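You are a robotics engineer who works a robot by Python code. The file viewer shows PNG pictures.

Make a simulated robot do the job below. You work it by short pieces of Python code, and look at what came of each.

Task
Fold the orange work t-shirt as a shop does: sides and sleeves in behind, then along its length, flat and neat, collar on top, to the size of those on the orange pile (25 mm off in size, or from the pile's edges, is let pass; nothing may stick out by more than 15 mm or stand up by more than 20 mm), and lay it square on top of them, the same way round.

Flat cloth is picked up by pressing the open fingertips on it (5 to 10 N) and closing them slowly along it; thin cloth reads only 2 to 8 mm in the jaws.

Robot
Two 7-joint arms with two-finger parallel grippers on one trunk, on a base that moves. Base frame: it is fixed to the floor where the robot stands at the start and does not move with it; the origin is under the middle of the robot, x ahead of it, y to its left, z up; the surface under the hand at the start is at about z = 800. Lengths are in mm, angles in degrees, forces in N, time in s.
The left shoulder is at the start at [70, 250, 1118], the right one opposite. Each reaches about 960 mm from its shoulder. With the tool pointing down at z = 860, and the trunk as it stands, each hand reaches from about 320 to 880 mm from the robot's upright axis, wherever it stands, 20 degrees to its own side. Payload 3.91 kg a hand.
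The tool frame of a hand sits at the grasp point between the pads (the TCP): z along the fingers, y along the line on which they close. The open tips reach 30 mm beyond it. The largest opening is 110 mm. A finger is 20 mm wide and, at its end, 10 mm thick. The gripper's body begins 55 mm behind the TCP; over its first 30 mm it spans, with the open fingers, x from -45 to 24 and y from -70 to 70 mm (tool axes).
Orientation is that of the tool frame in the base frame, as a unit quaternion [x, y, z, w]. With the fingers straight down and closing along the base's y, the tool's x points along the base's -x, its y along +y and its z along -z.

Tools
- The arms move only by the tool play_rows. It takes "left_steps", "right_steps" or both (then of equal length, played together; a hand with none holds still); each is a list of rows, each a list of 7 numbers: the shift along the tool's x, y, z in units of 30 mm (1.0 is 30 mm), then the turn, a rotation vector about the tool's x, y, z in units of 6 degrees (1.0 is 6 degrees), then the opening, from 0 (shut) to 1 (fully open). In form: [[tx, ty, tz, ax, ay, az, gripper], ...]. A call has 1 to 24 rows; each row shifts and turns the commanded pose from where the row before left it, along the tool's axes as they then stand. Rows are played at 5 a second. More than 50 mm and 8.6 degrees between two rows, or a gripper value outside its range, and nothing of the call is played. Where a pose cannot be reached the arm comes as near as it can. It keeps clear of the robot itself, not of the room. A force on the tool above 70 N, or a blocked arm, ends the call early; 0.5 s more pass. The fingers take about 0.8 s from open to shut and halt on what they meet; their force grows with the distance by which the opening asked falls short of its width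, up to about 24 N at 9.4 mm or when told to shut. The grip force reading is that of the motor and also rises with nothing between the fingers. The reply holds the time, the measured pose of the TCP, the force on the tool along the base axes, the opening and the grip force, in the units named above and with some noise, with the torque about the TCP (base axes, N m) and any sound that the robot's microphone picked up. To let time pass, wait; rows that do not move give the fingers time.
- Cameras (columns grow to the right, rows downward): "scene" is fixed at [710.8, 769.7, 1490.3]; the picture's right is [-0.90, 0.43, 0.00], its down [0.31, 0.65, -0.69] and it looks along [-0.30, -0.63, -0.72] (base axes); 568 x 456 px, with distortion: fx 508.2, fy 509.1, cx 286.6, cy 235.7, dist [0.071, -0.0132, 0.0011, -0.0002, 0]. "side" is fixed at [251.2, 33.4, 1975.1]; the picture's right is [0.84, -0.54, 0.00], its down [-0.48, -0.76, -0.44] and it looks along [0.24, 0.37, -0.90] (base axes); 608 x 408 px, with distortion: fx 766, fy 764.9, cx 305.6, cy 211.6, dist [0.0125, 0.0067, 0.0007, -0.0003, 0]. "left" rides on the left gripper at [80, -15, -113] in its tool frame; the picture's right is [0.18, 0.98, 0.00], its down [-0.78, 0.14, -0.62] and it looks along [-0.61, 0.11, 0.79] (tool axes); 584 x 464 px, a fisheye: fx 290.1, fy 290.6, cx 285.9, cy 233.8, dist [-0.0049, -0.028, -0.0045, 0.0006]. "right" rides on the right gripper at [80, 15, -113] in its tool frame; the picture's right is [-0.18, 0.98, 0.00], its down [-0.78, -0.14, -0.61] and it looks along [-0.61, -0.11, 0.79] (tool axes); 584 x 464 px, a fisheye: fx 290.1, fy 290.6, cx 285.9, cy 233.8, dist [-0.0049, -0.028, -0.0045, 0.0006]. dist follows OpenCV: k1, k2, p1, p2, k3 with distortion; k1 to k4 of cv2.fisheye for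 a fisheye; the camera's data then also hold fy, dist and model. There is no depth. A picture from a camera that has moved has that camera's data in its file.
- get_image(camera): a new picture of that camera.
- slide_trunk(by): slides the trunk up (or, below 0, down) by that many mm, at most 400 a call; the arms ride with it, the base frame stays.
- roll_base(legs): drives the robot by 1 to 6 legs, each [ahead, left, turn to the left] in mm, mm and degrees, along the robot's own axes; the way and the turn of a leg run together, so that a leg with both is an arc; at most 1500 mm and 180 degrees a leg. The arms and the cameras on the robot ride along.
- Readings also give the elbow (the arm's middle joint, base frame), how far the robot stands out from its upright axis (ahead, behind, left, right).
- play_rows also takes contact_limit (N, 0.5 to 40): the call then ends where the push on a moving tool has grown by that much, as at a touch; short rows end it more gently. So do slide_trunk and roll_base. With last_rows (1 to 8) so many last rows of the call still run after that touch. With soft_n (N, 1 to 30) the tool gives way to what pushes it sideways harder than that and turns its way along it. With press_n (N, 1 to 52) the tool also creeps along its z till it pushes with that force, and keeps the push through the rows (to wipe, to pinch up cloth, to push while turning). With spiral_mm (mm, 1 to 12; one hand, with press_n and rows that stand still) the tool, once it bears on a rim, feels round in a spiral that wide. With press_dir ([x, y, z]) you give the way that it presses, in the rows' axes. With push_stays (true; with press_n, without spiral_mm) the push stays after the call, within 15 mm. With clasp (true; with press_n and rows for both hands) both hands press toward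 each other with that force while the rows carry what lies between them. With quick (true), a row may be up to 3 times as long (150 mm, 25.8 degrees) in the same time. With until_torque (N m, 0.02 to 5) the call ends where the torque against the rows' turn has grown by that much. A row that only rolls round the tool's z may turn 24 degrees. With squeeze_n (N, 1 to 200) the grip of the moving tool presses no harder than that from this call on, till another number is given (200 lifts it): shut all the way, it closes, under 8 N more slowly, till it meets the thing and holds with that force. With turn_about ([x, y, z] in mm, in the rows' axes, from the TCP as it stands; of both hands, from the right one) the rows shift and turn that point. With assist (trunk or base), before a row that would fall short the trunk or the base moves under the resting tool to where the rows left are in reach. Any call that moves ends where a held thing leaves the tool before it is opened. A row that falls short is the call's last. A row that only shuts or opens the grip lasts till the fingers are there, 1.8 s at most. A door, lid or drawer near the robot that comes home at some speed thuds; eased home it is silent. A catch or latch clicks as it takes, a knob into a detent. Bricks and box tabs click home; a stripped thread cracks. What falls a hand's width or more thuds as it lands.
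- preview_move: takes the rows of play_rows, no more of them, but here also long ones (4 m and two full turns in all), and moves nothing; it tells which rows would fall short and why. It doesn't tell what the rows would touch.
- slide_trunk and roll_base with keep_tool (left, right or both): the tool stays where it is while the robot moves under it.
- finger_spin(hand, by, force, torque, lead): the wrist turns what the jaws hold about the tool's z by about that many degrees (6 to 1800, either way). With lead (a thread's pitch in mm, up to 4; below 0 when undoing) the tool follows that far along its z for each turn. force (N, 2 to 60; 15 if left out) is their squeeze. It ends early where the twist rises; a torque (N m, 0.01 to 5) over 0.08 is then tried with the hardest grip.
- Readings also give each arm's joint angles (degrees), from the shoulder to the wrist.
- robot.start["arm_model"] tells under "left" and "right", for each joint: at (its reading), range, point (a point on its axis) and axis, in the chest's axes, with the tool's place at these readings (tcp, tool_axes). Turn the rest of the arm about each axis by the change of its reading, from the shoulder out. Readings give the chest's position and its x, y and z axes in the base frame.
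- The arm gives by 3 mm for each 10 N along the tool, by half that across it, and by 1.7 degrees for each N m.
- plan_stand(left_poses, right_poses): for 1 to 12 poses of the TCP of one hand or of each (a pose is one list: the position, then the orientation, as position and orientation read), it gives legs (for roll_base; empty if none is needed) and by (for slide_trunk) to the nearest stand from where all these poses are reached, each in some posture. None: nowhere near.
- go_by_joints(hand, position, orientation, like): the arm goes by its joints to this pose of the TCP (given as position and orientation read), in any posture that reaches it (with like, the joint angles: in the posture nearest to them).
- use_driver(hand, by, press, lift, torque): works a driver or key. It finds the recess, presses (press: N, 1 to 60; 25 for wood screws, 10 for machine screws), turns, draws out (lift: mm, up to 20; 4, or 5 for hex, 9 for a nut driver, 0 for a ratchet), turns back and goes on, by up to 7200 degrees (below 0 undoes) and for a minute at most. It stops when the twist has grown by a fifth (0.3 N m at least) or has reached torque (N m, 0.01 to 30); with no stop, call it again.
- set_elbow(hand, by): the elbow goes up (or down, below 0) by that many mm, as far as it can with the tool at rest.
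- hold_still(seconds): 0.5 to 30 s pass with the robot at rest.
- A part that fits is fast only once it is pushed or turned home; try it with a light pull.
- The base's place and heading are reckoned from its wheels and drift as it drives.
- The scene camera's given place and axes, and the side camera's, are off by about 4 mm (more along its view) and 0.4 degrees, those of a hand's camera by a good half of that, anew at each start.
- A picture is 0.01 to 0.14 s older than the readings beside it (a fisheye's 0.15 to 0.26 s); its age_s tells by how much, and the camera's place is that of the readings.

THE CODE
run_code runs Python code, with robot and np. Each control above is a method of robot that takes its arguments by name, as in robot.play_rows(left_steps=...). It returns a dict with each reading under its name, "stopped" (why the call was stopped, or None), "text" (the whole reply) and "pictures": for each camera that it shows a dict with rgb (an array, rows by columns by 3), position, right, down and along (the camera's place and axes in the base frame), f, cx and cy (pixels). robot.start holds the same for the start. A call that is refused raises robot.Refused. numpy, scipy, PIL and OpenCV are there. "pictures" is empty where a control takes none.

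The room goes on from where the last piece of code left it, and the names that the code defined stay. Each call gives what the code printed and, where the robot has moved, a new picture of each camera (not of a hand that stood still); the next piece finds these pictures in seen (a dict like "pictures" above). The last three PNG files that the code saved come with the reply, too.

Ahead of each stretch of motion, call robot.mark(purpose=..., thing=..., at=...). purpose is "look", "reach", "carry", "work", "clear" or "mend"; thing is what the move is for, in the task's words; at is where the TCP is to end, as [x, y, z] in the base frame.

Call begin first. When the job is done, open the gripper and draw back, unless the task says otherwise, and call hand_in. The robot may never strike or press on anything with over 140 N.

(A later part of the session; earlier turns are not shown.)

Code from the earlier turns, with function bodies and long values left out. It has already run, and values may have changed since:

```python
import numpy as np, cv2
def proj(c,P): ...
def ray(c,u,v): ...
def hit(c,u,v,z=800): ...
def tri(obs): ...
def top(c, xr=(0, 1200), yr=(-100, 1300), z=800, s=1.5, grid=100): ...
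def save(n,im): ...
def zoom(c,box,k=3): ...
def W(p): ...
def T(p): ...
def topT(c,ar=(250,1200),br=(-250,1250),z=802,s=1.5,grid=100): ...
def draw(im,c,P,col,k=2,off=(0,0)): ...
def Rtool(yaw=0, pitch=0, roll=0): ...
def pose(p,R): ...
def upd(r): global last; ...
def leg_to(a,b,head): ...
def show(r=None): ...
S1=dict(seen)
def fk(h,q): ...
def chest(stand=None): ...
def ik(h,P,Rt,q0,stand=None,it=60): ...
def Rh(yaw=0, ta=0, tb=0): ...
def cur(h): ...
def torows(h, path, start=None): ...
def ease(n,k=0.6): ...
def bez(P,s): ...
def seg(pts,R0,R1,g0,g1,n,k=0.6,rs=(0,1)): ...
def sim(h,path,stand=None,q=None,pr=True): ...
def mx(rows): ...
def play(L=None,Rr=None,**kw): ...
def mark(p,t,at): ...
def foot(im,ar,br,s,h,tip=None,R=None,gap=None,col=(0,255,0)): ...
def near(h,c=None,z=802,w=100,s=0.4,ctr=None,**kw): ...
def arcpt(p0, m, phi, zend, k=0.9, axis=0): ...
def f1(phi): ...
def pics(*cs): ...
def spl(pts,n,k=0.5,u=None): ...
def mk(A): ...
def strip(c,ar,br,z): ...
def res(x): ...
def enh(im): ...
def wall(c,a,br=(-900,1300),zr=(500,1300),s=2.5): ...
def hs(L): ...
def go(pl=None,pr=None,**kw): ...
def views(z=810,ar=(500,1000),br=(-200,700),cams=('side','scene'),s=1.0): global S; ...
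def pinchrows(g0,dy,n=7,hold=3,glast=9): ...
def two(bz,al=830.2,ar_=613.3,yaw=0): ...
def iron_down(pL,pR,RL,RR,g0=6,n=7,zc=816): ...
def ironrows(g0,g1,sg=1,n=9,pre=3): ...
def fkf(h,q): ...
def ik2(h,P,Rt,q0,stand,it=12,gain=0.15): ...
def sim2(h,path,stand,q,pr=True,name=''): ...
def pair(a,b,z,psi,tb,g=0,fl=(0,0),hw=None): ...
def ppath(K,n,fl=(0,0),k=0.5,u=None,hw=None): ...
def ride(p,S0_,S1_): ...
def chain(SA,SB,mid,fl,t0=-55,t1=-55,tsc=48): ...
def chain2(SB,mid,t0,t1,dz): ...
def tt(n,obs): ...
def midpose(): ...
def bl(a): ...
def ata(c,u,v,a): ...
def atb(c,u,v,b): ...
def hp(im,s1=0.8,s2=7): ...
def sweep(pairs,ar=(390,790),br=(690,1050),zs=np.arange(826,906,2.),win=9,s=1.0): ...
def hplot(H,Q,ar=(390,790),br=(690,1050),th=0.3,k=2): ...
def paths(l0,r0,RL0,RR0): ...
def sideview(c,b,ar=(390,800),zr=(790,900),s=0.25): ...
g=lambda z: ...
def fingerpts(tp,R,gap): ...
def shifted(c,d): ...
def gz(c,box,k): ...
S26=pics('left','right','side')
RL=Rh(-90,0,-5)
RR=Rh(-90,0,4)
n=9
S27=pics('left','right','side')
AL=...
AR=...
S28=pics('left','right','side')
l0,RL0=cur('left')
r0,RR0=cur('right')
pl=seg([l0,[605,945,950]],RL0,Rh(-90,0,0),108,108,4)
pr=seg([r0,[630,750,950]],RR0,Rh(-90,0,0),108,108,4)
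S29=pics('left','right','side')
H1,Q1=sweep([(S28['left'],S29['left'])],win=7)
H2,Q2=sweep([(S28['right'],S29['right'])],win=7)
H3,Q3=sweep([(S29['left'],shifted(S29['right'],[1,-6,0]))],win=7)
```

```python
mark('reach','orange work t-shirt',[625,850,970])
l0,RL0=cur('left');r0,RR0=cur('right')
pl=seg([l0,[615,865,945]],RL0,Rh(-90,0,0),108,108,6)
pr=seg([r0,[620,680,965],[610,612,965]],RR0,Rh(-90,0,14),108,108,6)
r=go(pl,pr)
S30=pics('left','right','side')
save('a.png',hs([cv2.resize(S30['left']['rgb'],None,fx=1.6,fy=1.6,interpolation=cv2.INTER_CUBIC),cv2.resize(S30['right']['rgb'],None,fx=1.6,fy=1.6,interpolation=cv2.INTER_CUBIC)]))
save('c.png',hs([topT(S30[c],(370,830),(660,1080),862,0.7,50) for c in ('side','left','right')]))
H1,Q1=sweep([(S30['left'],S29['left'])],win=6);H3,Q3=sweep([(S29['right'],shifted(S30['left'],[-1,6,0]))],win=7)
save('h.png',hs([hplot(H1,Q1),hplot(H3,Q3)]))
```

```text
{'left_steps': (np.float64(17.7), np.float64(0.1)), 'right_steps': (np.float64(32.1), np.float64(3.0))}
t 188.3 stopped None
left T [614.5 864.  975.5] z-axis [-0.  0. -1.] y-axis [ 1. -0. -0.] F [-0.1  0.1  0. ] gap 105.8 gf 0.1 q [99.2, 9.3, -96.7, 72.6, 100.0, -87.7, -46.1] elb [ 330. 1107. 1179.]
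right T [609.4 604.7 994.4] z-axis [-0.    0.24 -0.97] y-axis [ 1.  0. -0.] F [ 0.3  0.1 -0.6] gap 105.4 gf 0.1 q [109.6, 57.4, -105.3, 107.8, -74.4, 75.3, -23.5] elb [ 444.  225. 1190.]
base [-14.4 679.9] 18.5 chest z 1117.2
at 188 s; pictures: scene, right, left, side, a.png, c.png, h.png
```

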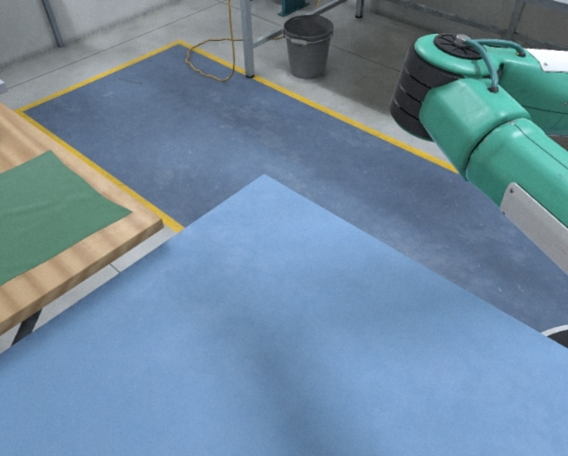

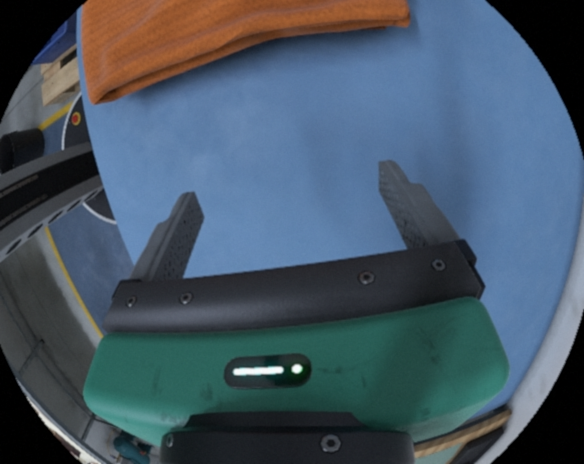

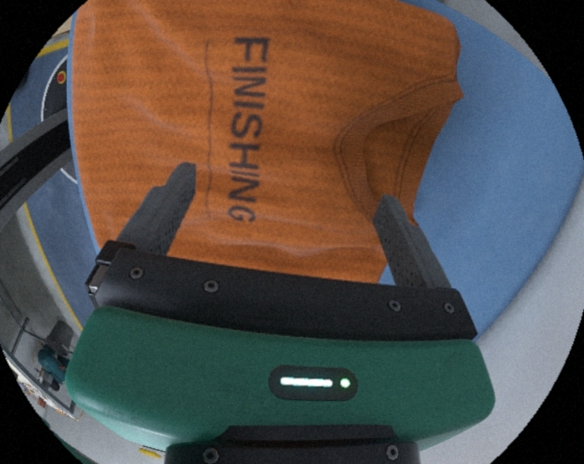

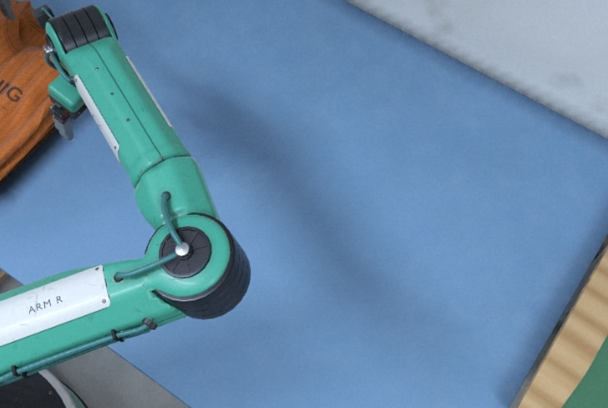

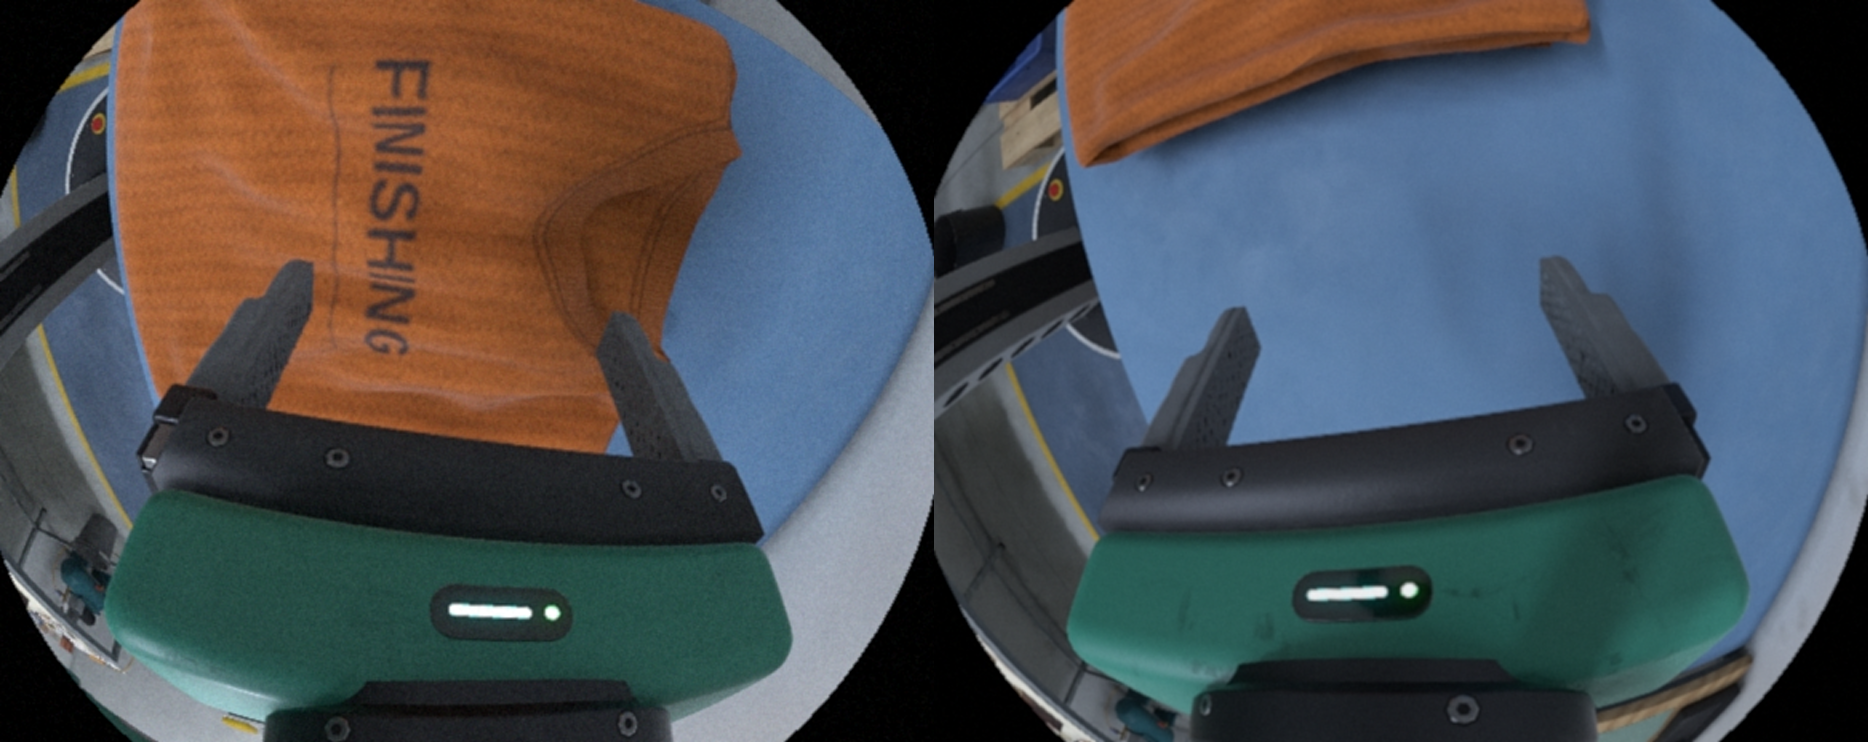

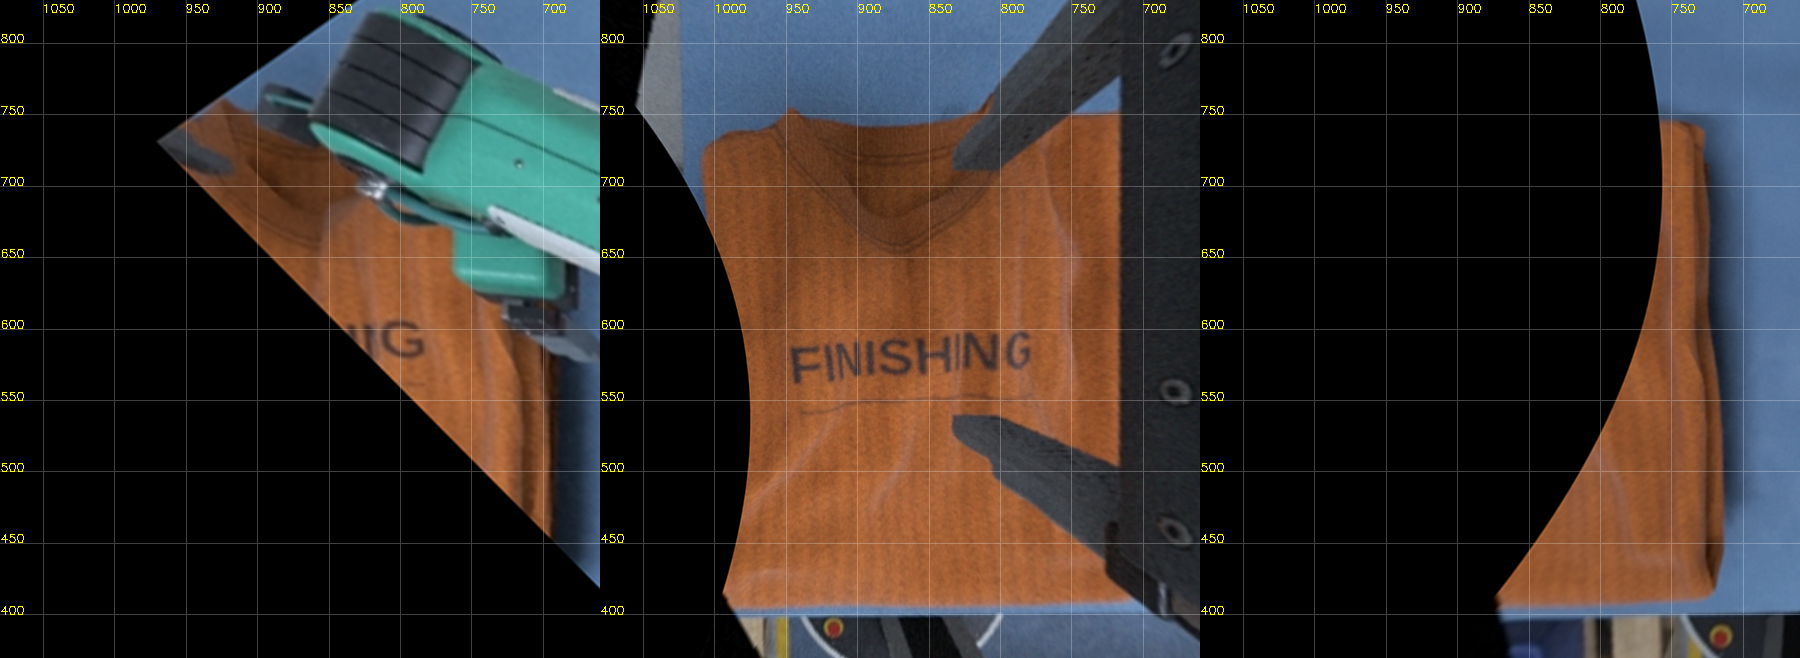

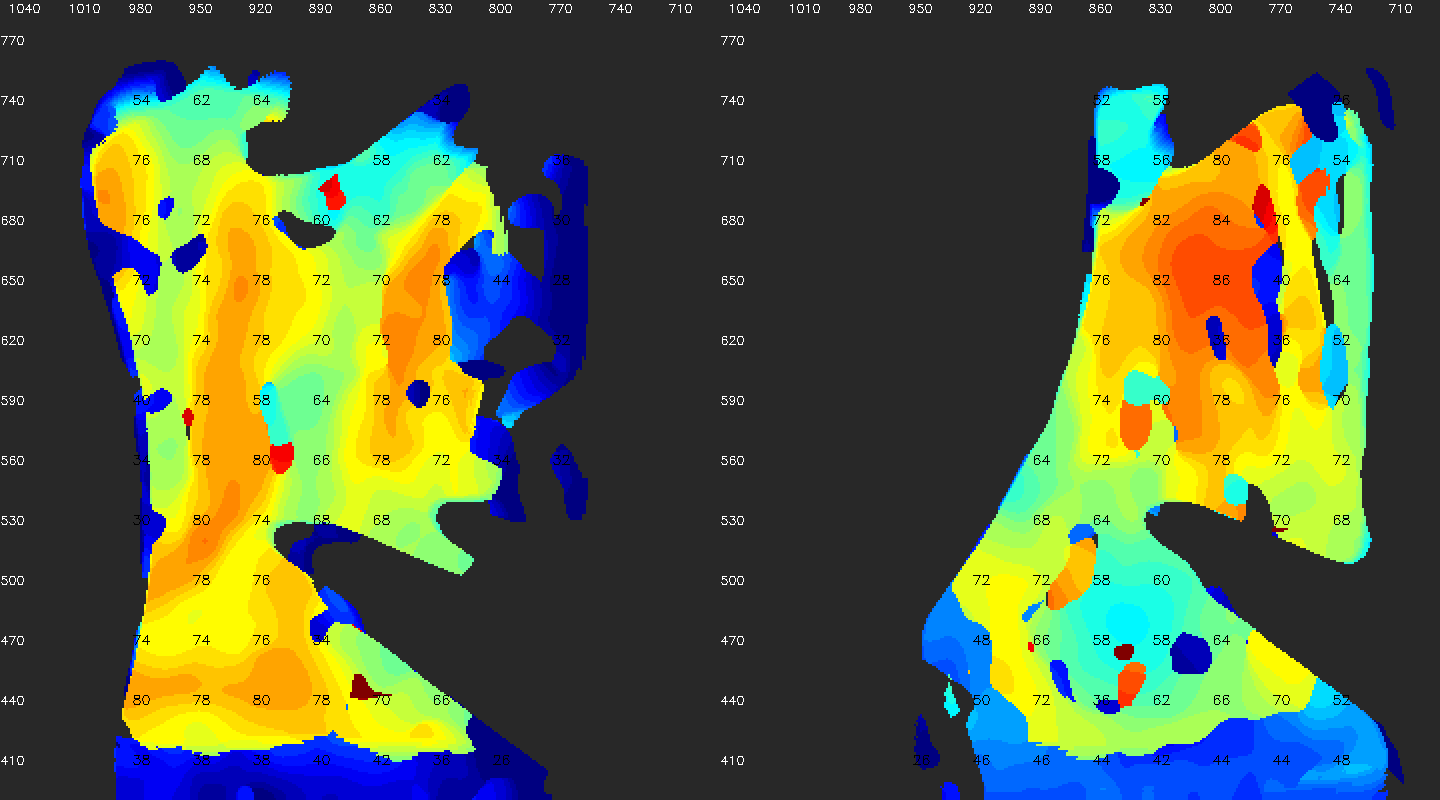

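```python
mark('work','orange work t-shirt',[645,806,887])
l0,RL0=cur('left');RL=Rh(-90,0,0)
pl=seg([l0,[642,808,940],[645,806,900],[645,806,857]],RL0,RL,106,52,9)
pl=[(p,R,max(52,106-13*(i+1))) for i,(p,R,_) in enumerate(pl)]
pl+= [pl[-1]]*2
pl+=seg([[645,806,857],[645,806,905],[640,812,940]],RL,RL,52,52,5)
pl=pl[:-2]+[(pl[-2][0],RL,78),(pl[-1][0],RL,104)]
r=go(pl,None)
S31=pics('left','right','side')
save('a.png',hs([cv2.resize(S31['left']['rgb'],None,fx=1.6,fy=1.6,interpolation=cv2.INTER_CUBIC),cv2.resize(S31['right']['rgb'],None,fx=1.6,fy=1.6,interpolation=cv2.INTER_CUBIC)]))
save('c.png',hs([topT(S31[c],(370,830),(660,1080),862,0.7,50) for c in ('side','left','right')]))
```

```text
{'left_steps': (np.float64(22.1), np.float64(0.0))}
t 191.8 stopped None
left T [641.1 812.6 970. ] z-axis [-0. -0. -1.] y-axis [ 1. -0. -0.] F [-0.1  0.  -0.3] gap 104.0 gf 0.0 q [98.6, 0.8, -97.1, 63.1, 100.9, -87.4, -47.0] elb [ 352. 1051. 1174.]
right T [609.9 604.8 994.1] z-axis [-0.    0.24 -0.97] y-axis [ 1.  0. -0.] F [ 0.2 -0.3 -0.3] gap 105.4 gf 0.1 q [109.6, 57.3, -105.2, 107.7, -74.4, 75.4, -23.5] elb [ 445.  226. 1190.]
base [-14.4 679.9] 18.5 chest z 1116.7
at 192 s; pictures: scene, left, side, a.png, c.png
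```

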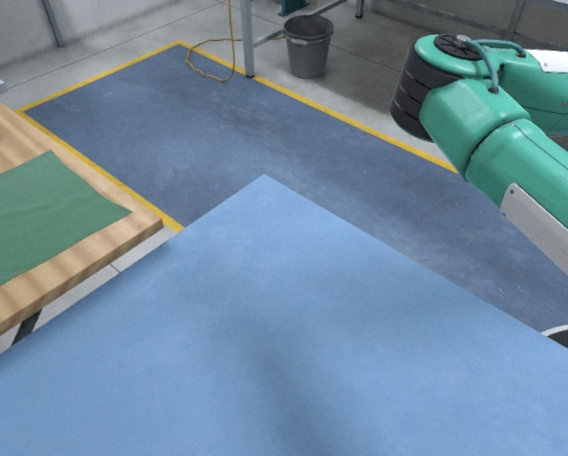

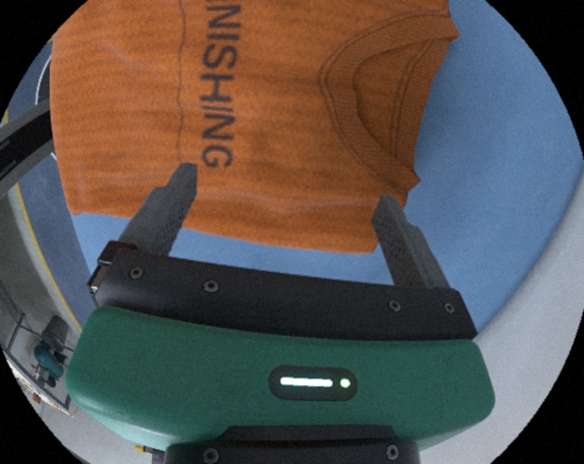

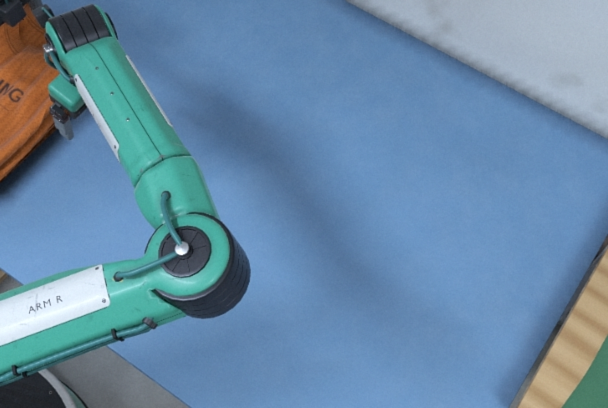

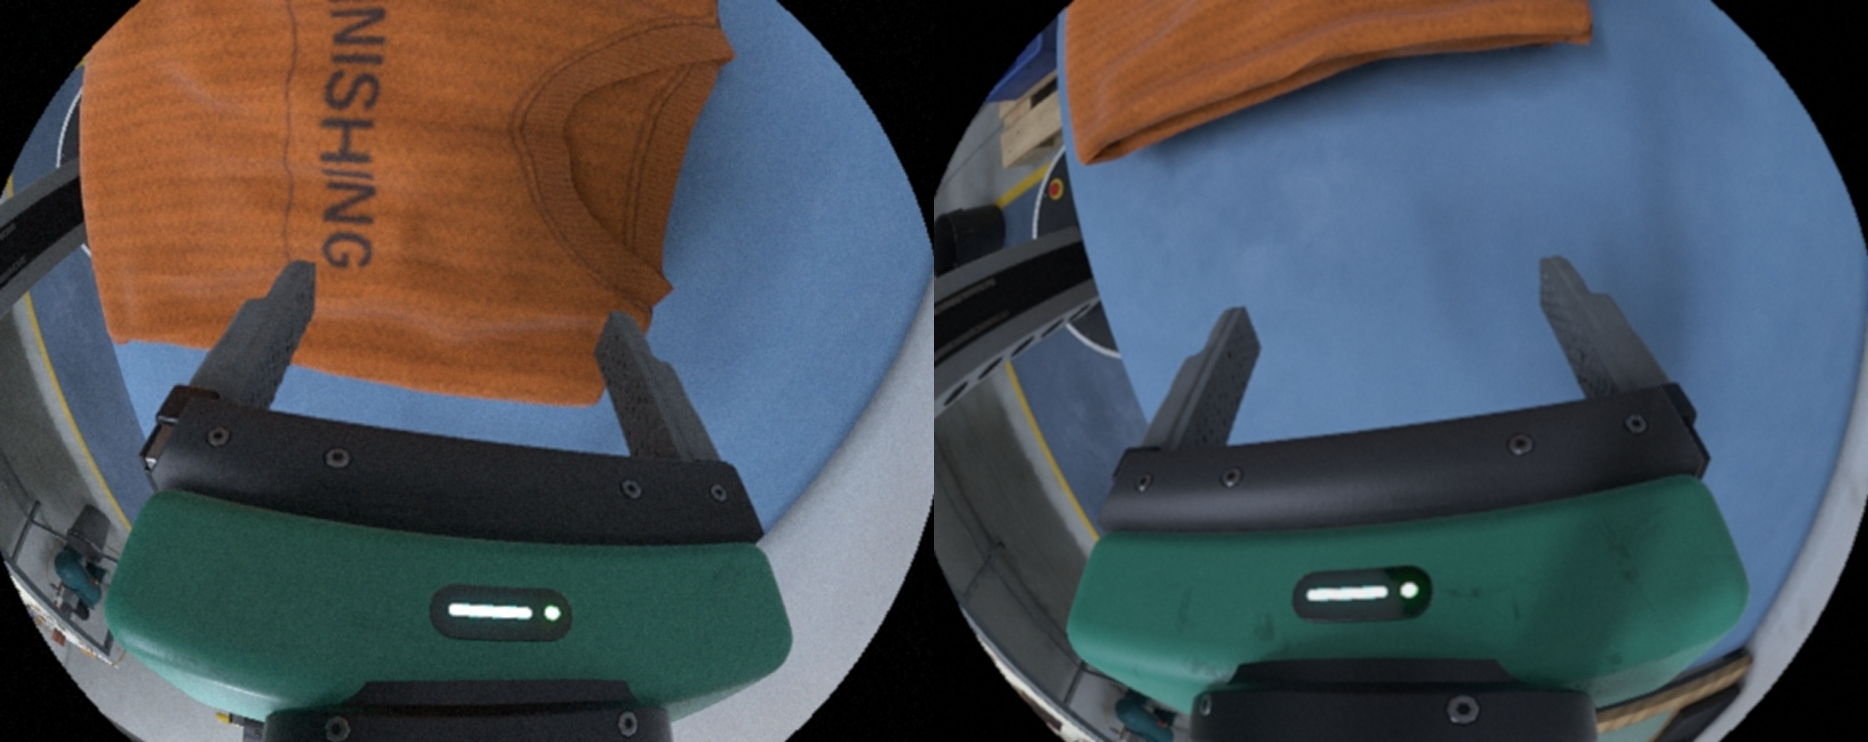

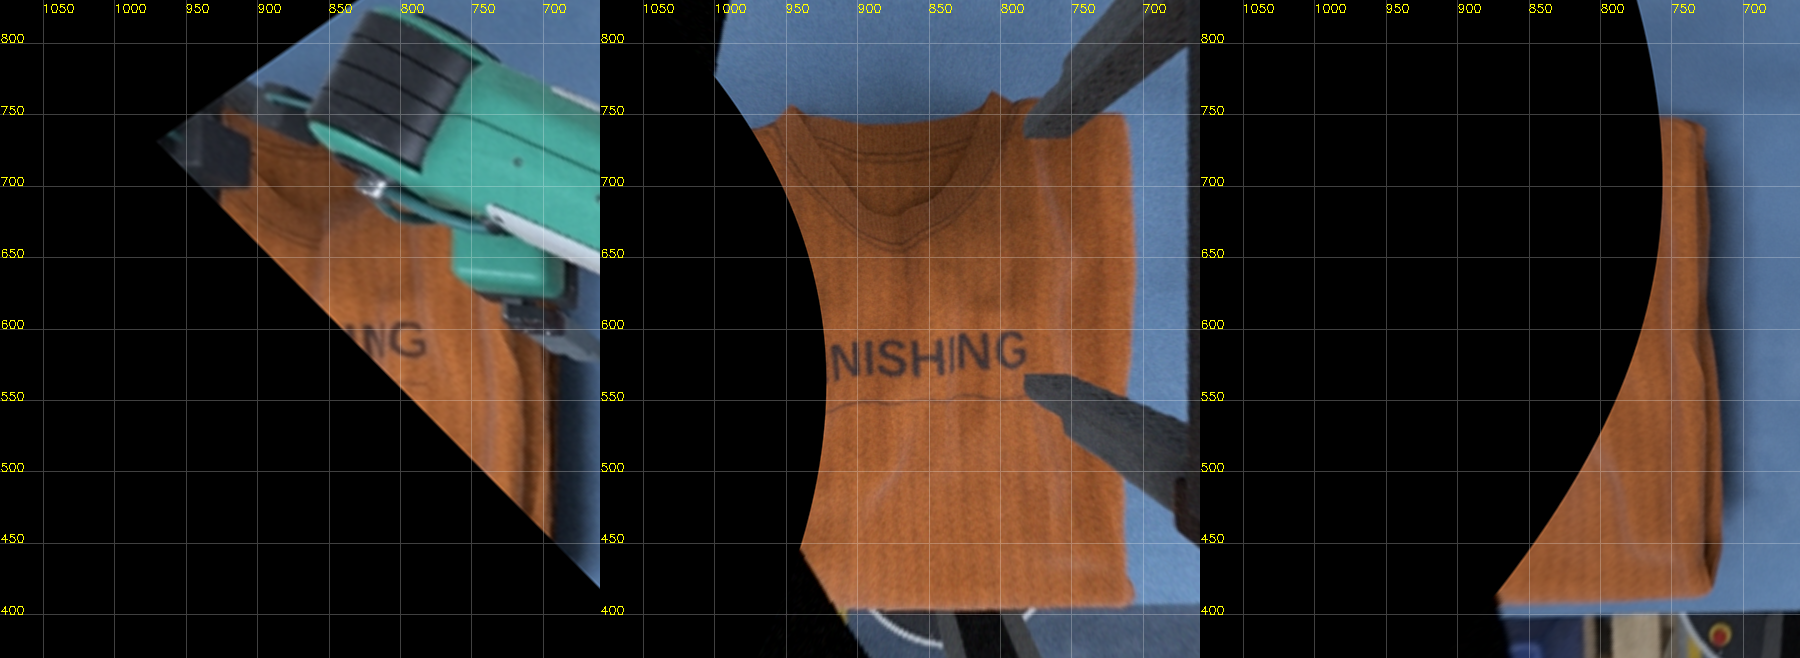

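```python
mark('reach','orange work t-shirt',[615,885,970])
l0,RL0=cur('left')
r=go(seg([l0,[622,880,942]],RL0,Rh(-90,0,0),104,104,4),None)
S32=pics('left','right','side')
H1,Q1=sweep([(S31['left'],S32['left'])],win=6)
save('h.png',hs([hplot(H1,Q1),topT(S32['left'],(390,790),(690,1050),870,0.5,50)]))
```

```text
{'left_steps': (np.float64(21.9), np.float64(0.1))}
t 193.0 stopped None
left T [621.1 880.2 971.7] z-axis [ 0. -0. -1.] y-axis [ 1. -0.  0.] F [0.1 0.1 0. ] gap 104.0 gf 0.0 q [99.1, 10.2, -97.5, 71.5, 100.4, -87.0, -48.2] elb [ 328. 1113. 1178.]
right T [609.9 605.1 994.1] z-axis [-0.    0.24 -0.97] y-axis [ 1.  0. -0.] F [ 0.2 -0.1 -0.2] gap 105.4 gf 0.1 q [109.5, 57.4, -105.3, 107.7, -74.5, 75.3, -23.5] elb [ 444.  225. 1191.]
base [-14.3 679.8] 18.5 chest z 1118.0
at 193 s; pictures: scene, left, side, h.png
```

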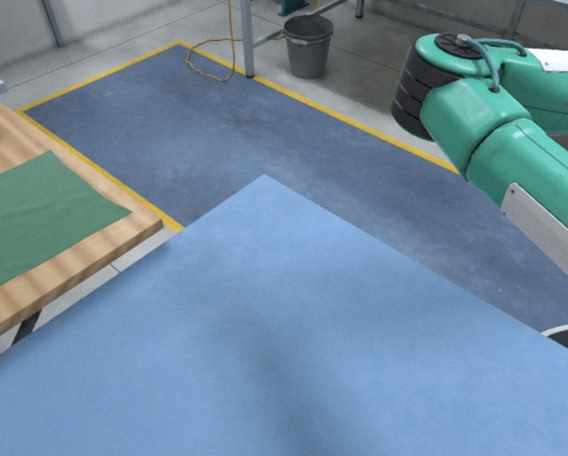

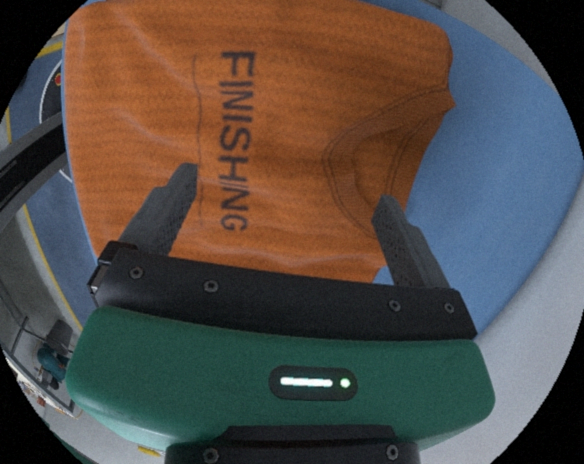

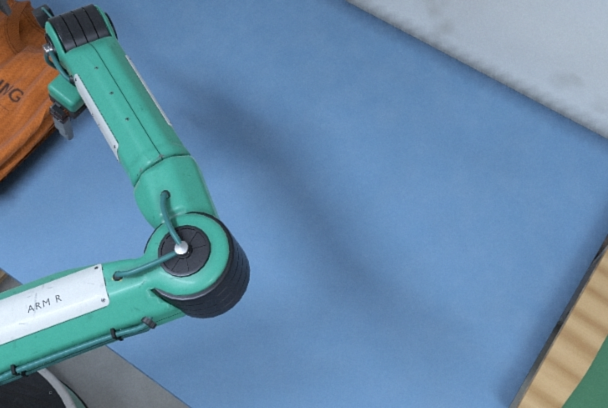

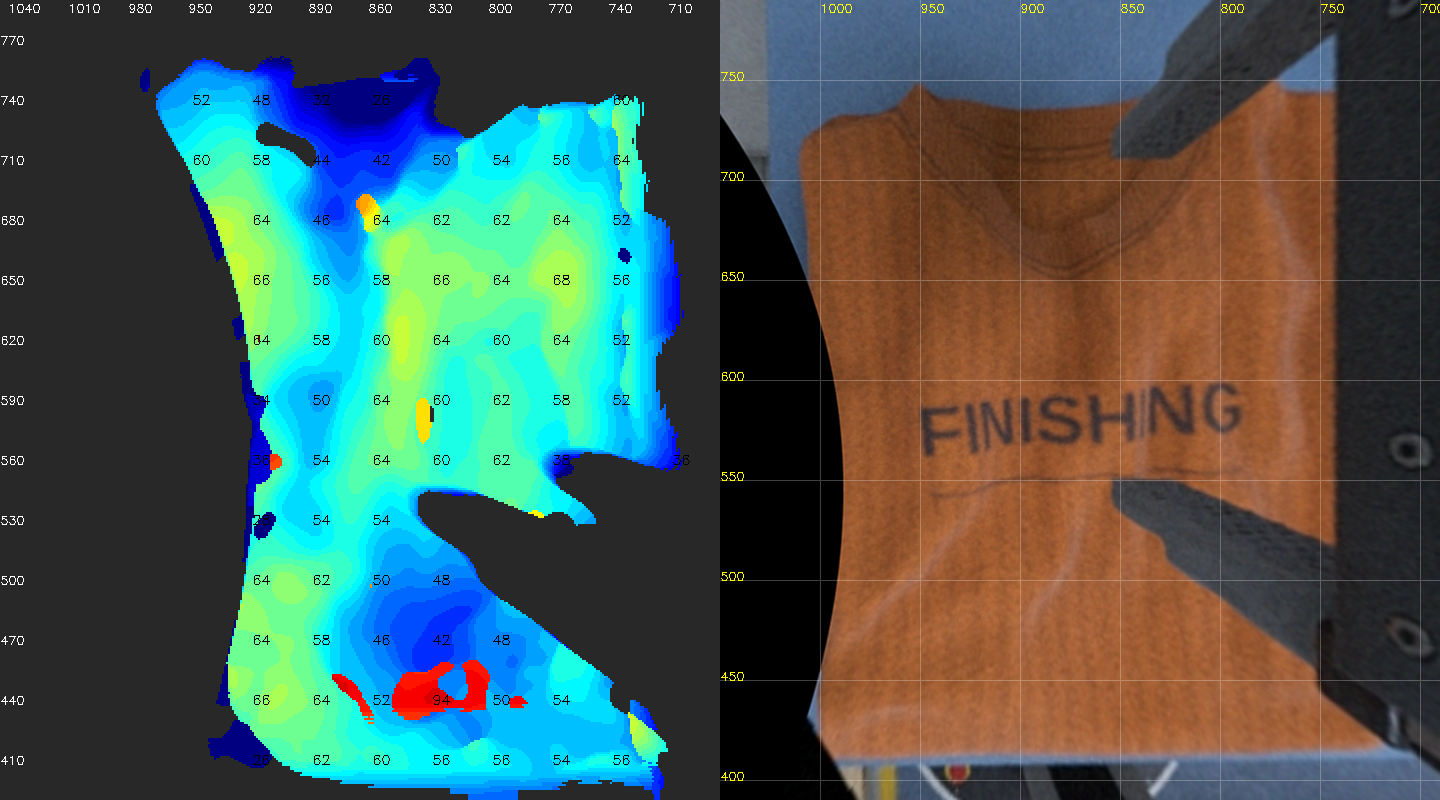

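```python
def sw1(c1,c2,a,b,zs=np.arange(850,900,1.),h=14):
    sc=[]
    for z in zs:
        A,mA=hp(topT(c1,(a-40,a+40),(b-40,b+40),z,1.,0));B,mB=hp(topT(c2,(a-40,a+40),(b-40,b+40),z,1.,0))
        s=np.s_[40-h:40+h,40-h:40+h];A=A[s];B=B[s];m=(mA*mB)[s]
        sc.append((A*B*m).sum()/np.sqrt((A*A*m).sum()*(B*B*m).sum()+1e-12) if m.mean()>0.5 else -1)
    i=int(np.argmax(sc));return int(zs[i]),round(float(sc[i]),2)
names=dict(S28=S28,S29=S29,S30=S30,S31=S31,S32=S32)
import itertools
for (a,b) in ((575,940),(578,915),(578,885),(650,925),(445,915),(700,930)):
    print((a,b),[(n1[1:]+'/'+n2[1:],)+sw1(names[n1]['left'],names[n2]['left'],a,b) for n1,n2 in itertools.combinations(names,2) if (n1,n2)!=('S30','S32')])
save('a.png',hs([gz(S30['side'],(0,70,50,120),14),gz(S29['right'],(180,60,250,120),11.7)]))
```

```text
(575, 940) [('28/29', 877, 0.96), ('28/30', 878, 0.91), ('28/31', 850, -1.0), ('28/32', 884, 0.76), ('29/30', 879, 0.95), ('29/31', 850, -1.0), ('29/32', 892, 0.95), ('30/31', 850, -1.0), ('31/32', 850, -1.0)]
(578, 915) [('28/29', 888, 0.44), ('28/30', 873, 0.35), ('28/31', 885, 0.29), ('28/32', 882, 0.54), ('29/30', 858, 0.5), ('29/31', 866, 0.77), ('29/32', 878, 0.45), ('30/31', 873, 0.64), ('31/32', 856, 0.61)]
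(578, 885) [('28/29', 861, 0.97), ('28/30', 863, 0.8), ('28/31', 864, 0.63), ('28/32', 872, 0.63), ('29/30', 867, 0.87), ('29/31', 867, 0.74), ('29/32', 883, 0.9), ('30/31', 867, 0.94), ('31/32', 854, 0.85)]
(650, 925) [('28/29', 879, 0.71), ('28/30', 879, 0.46), ('28/31', 888, 0.43), ('28/32', 883, 0.39), ('29/30', 880, 0.7), ('29/31', 880, 0.61), ('29/32', 891, 0.65), ('30/31', 881, 0.73), ('31/32', 867, 0.76)]
(445, 915) [('28/29', 873, 0.81), ('28/30', 877, 0.81), ('28/31', 878, 0.66), ('28/32', 883, 0.78), ('29/30', 880, 0.84), ('29/31', 881, 0.62), ('29/32', 893, 0.72), ('30/31', 881, 0.72), ('31/32', 865, 0.68)]
(700, 930) [('28/29', 876, 0.68), ('28/30', 876, 0.61), ('28/31', 876, 0.52), ('28/32', 883, 0.33), ('29/30', 874, 0.63), ('29/31', 875, 0.51), ('29/32', 888, 0.34), ('30/31', 875, 0.8), ('31/32', 863, 0.74)]
at 193 s; pictures: a.png
```

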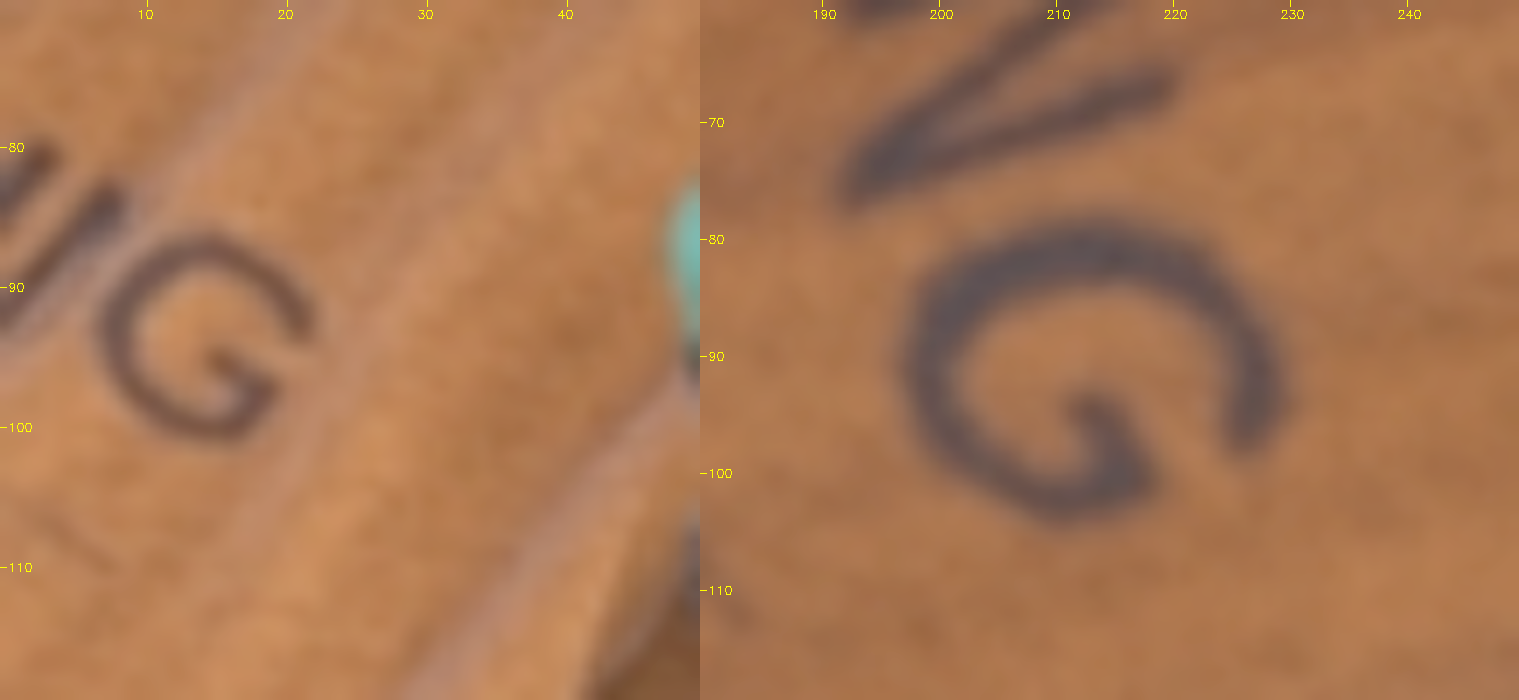

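```python
import time;time.sleep(0.5)
S32=pics('left','right','side')
print([sw1(S['left'],S32['left'],650,925) for S in (S28,S29,S31)], S32['left'].get('age_s'))
H1,Q1=sweep([(S31['left'],S32['left'])],win=6)
save('h.png',hs([hplot(H1,Q1),topT(S32['left'],(390,790),(690,1050),870,0.5,50)]))
```

```text
[(884, 0.4), (891, 0.66), (866, 0.78)] 0.207
at 193 s; pictures: h.png
```

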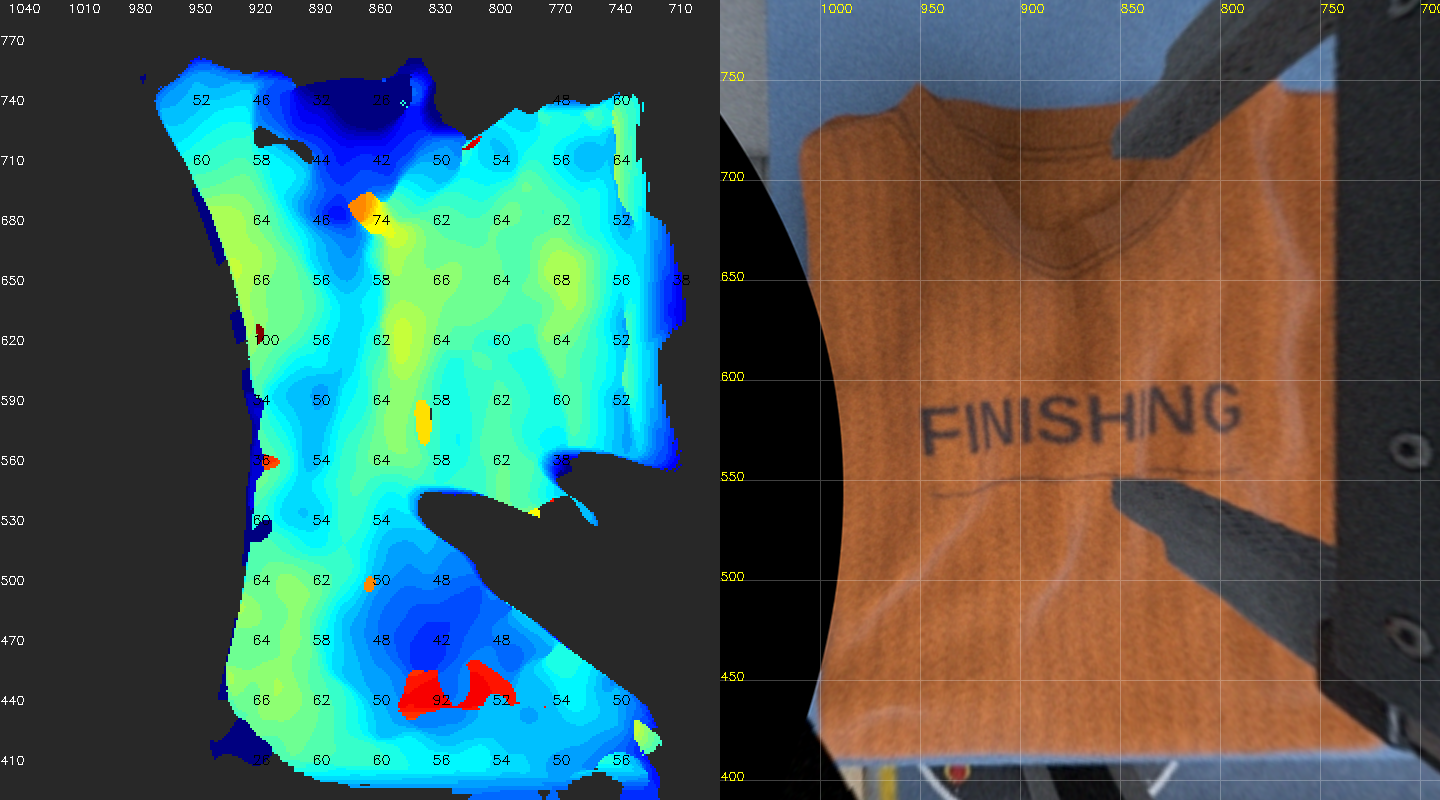

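```python
mark('work','orange work t-shirt',[600,936,887])
l0,RL0=cur('left');RA=Rh(-94,0,0);RB=Rh(-96,0,0)
pl=seg([l0,[624,846,930],[624,846,857]],RL0,RA,104,52,6)
pl=[(p,R,max(52,104-20*(i+1))) for i,(p,R,_) in enumerate(pl)]
pl+=[pl[-1]]*2
hop=seg([[624,846,857],[624,844,945],[600,938,945],[600,936,857]],RA,RB,52,100,10,k=0.4)
hop=[(p,R,float(np.clip(52+16*(i-1),52,100))) for i,(p,R,_) in enumerate(hop)]
pl+=hop+[hop[-1]]*2
for p in pl:print(p[0].round(0),round(p[2]))
r=go(pl,None)
S33=pics('left')
```

```text
[622. 873. 938.] 84
[623. 864. 930.] 64
[623. 855. 915.] 52
[624. 849. 893.] 52
[624. 846. 872.] 52
[624. 846. 857.] 52
[624. 846. 857.] 52
[624. 846. 857.] 52
[624. 847. 874.] 52
[622. 851. 892.] 52
[620. 861. 908.] 68
[616. 875. 919.] 84
[612. 891. 923.] 100
[608. 907. 919.] 100
[604. 921. 908.] 100
[602. 931. 892.] 100
[600. 935. 874.] 100
[600. 936. 857.] 100
[600. 936. 857.] 100
[600. 936. 857.] 100
{'left_steps': (np.float64(22.0), np.float64(0.9))}
t 197.3 stopped None
left T [600.6 935.8 888.1] z-axis [ 0.    0.01 -1.  ] y-axis [ 0.99 -0.1   0.  ] F [-0.3 -0.3  1.8] gap 100.3 gf 0.0 q [93.4, 17.6, -100.6, 77.8, 94.8, -81.3, -55.0] elb [ 306. 1159. 1135.]
right T [609.9 604.8 994.2] z-axis [ 0.    0.24 -0.97] y-axis [1. 0. 0.] F [ 0.1 -0.4 -0.4] gap 105.4 gf 0.0 q [109.7, 57.4, -105.2, 107.6, -74.3, 75.5, -23.5] elb [ 444.  225. 1189.]
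base [-14.3 679.8] 18.5 chest z 1115.2
at 197 s; pictures: scene, left, side
```

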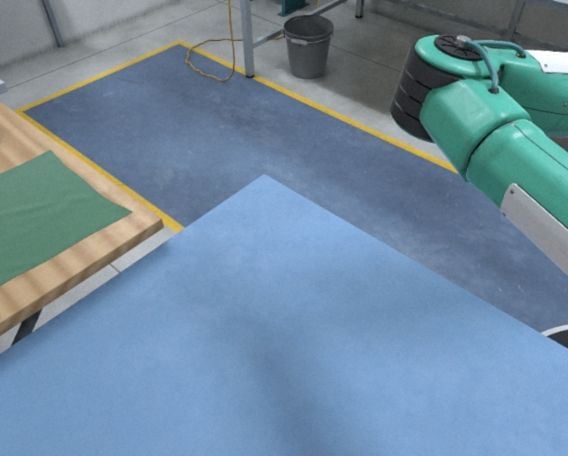

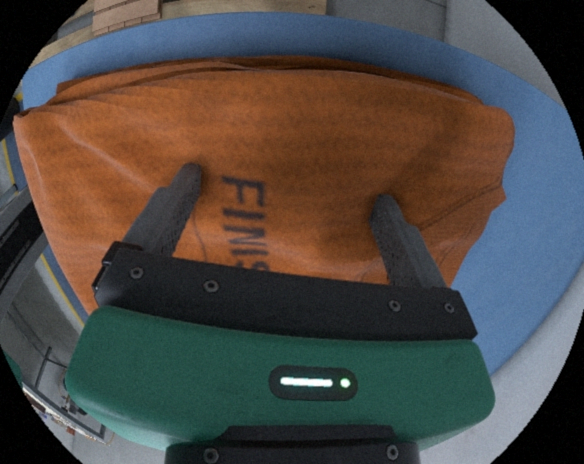

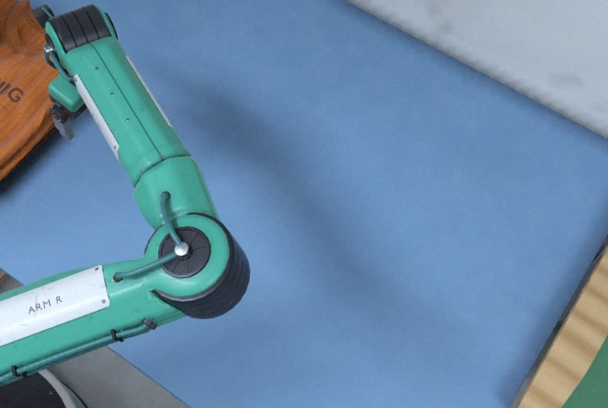

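```python
mark('work','orange work t-shirt',[447,940,887])
l0,RL0=cur('left');r0,RR0=cur('right')
RC=Rh(-8,0,0);RD=Rh(-90,0,0)
n=15
pl=seg([l0,l0+[0,0,110],[447,940,975],[447,940,858]],RL0,RC,100,60,n,k=0.4,rs=(0.12,0.88))
pl=[(p,R,float(np.clip(100-10*(i-2),60,100))) for i,(p,R,_) in enumerate(pl)]
pr=seg([r0,[640,720,975],[655,768,950],[655,768,858]],RR0,RD,105,44,n,k=0.5,rs=(0,0.8))
pr=[(p,R,float(np.clip(105-8*i,44,105))) for i,(p,R,_) in enumerate(pr)]
pl+=[pl[-1]]*2;pr+=[pr[-1]]*2
print(mx(torows('left',pl)),mx(torows('right',pr)))
q=sim('left',pl);q=sim('right',pr)
for p,p2 in zip(pl,pr):print(p[0].round(0),p2[0].round(0))
print(robot.preview_move(left_steps=torows('left',pl),right_steps=torows('right',pr))['text'])
```

```text
(np.float64(18.8), np.float64(9.5)) (np.float64(19.3), np.float64(1.5))
left worst [0.2 0. ] q [  99.   32. -107.  110.   93.  -76.   50.] elbow [ 237. 1233. 1165.] zmin 1141
right worst [0.2 0. ] q [ 100.   25. -111.   82.  -79.   75.  -17.] elbow [ 529.  431. 1169.] zmin 1169
[600. 936. 872.] [613. 624. 966.]
[597. 936. 887.] [617. 639. 967.]
[590. 936. 902.] [622. 656. 967.]
[581. 936. 917.] [627. 674. 966.]
[567. 937. 929.] [632. 691. 964.]
[551. 937. 938.] [637. 708. 960.]
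[533. 938. 942.] [642. 724. 954.]
[514. 938. 943.] [646. 737. 945.]
[496. 939. 939.] [649. 747. 935.]
[480. 939. 930.] [651. 755. 922.]
[467. 939. 919.] [653. 761. 909.]
[457. 940. 904.] [654. 765. 894.]
[451. 940. 889.] [655. 767. 881.]
[448. 940. 873.] [655. 768. 868.]
[447. 940. 858.] [655. 768. 858.]
[447. 940. 858.] [655. 768. 858.]
[447. 940. 858.] [655. 768. 858.]
every row is in reach
at 197 s; pictures: scene, side
```

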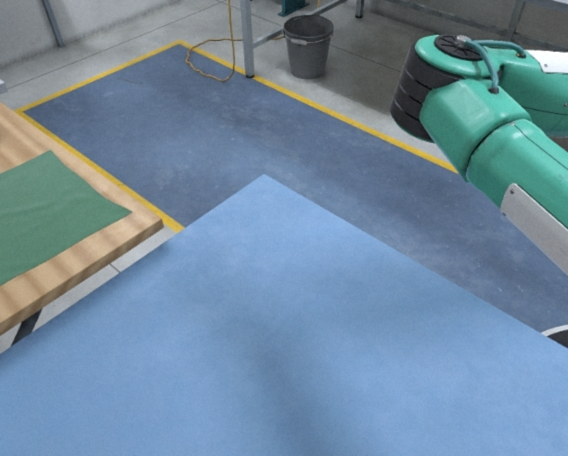

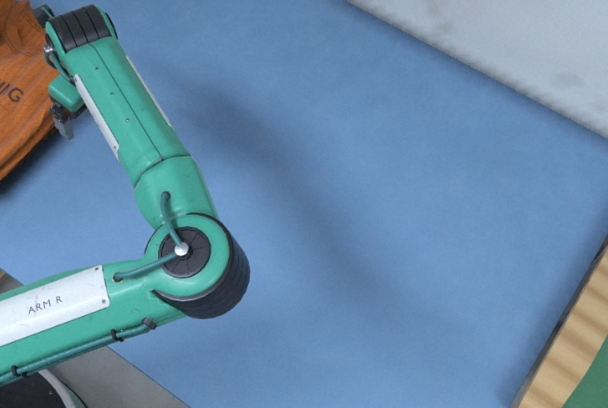

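```python
n=17
pl=seg([l0,l0+[0,0,110],[447,940,975],[447,940,858]],RL0,RC,100,60,n,k=0.4,rs=(0.11,0.89))
pl=[(p,R,float(np.clip(100-10*(i-2),60,100))) for i,(p,R,_) in enumerate(pl)]
pr=seg([r0,[640,720,975],[655,768,950],[655,768,858]],RR0,RD,105,44,n,k=0.5,rs=(0,0.8))
pr=[(p,R,float(np.clip(105-8*i,44,105))) for i,(p,R,_) in enumerate(pr)]
pl+=[pl[-1]]*2;pr+=[pr[-1]]*2
assert mx(torows('left',pl))[1]<8.6
r=go(pl,pr)
S34=pics('left','right','side')
save('a.png',hs([cv2.resize(S34['left']['rgb'],None,fx=1.6,fy=1.6,interpolation=cv2.INTER_CUBIC),cv2.resize(S34['right']['rgb'],None,fx=1.6,fy=1.6,interpolation=cv2.INTER_CUBIC)]))
```

```text
{'left_steps': (np.float64(16.6), np.float64(8.1)), 'right_steps': (np.float64(17.0), np.float64(1.3))}
t 201.9 stopped None
left T [446.4 940.6 887.9] z-axis [ 0. -0. -1.] y-axis [ 0.14  0.99 -0.  ] F [0.6 0.2 2.7] gap 59.4 gf 0.0 q [99.7, 32.1, -107.3, 110.7, 93.5, -75.5, 50.4] elb [ 236. 1235. 1170.]
right T [655.6 768.7 888.3] z-axis [ 0. -0. -1.] y-axis [ 1. -0.  0.] F [-0.  -0.1  1.4] gap 43.8 gf 0.2 q [99.5, 26.1, -110.0, 83.3, -79.6, 75.4, -16.8] elb [ 527.  430. 1170.]
base [-14.3 679.8] 18.5 chest z 1116.2
at 202 s; pictures: scene, right, left, side, a.png
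```

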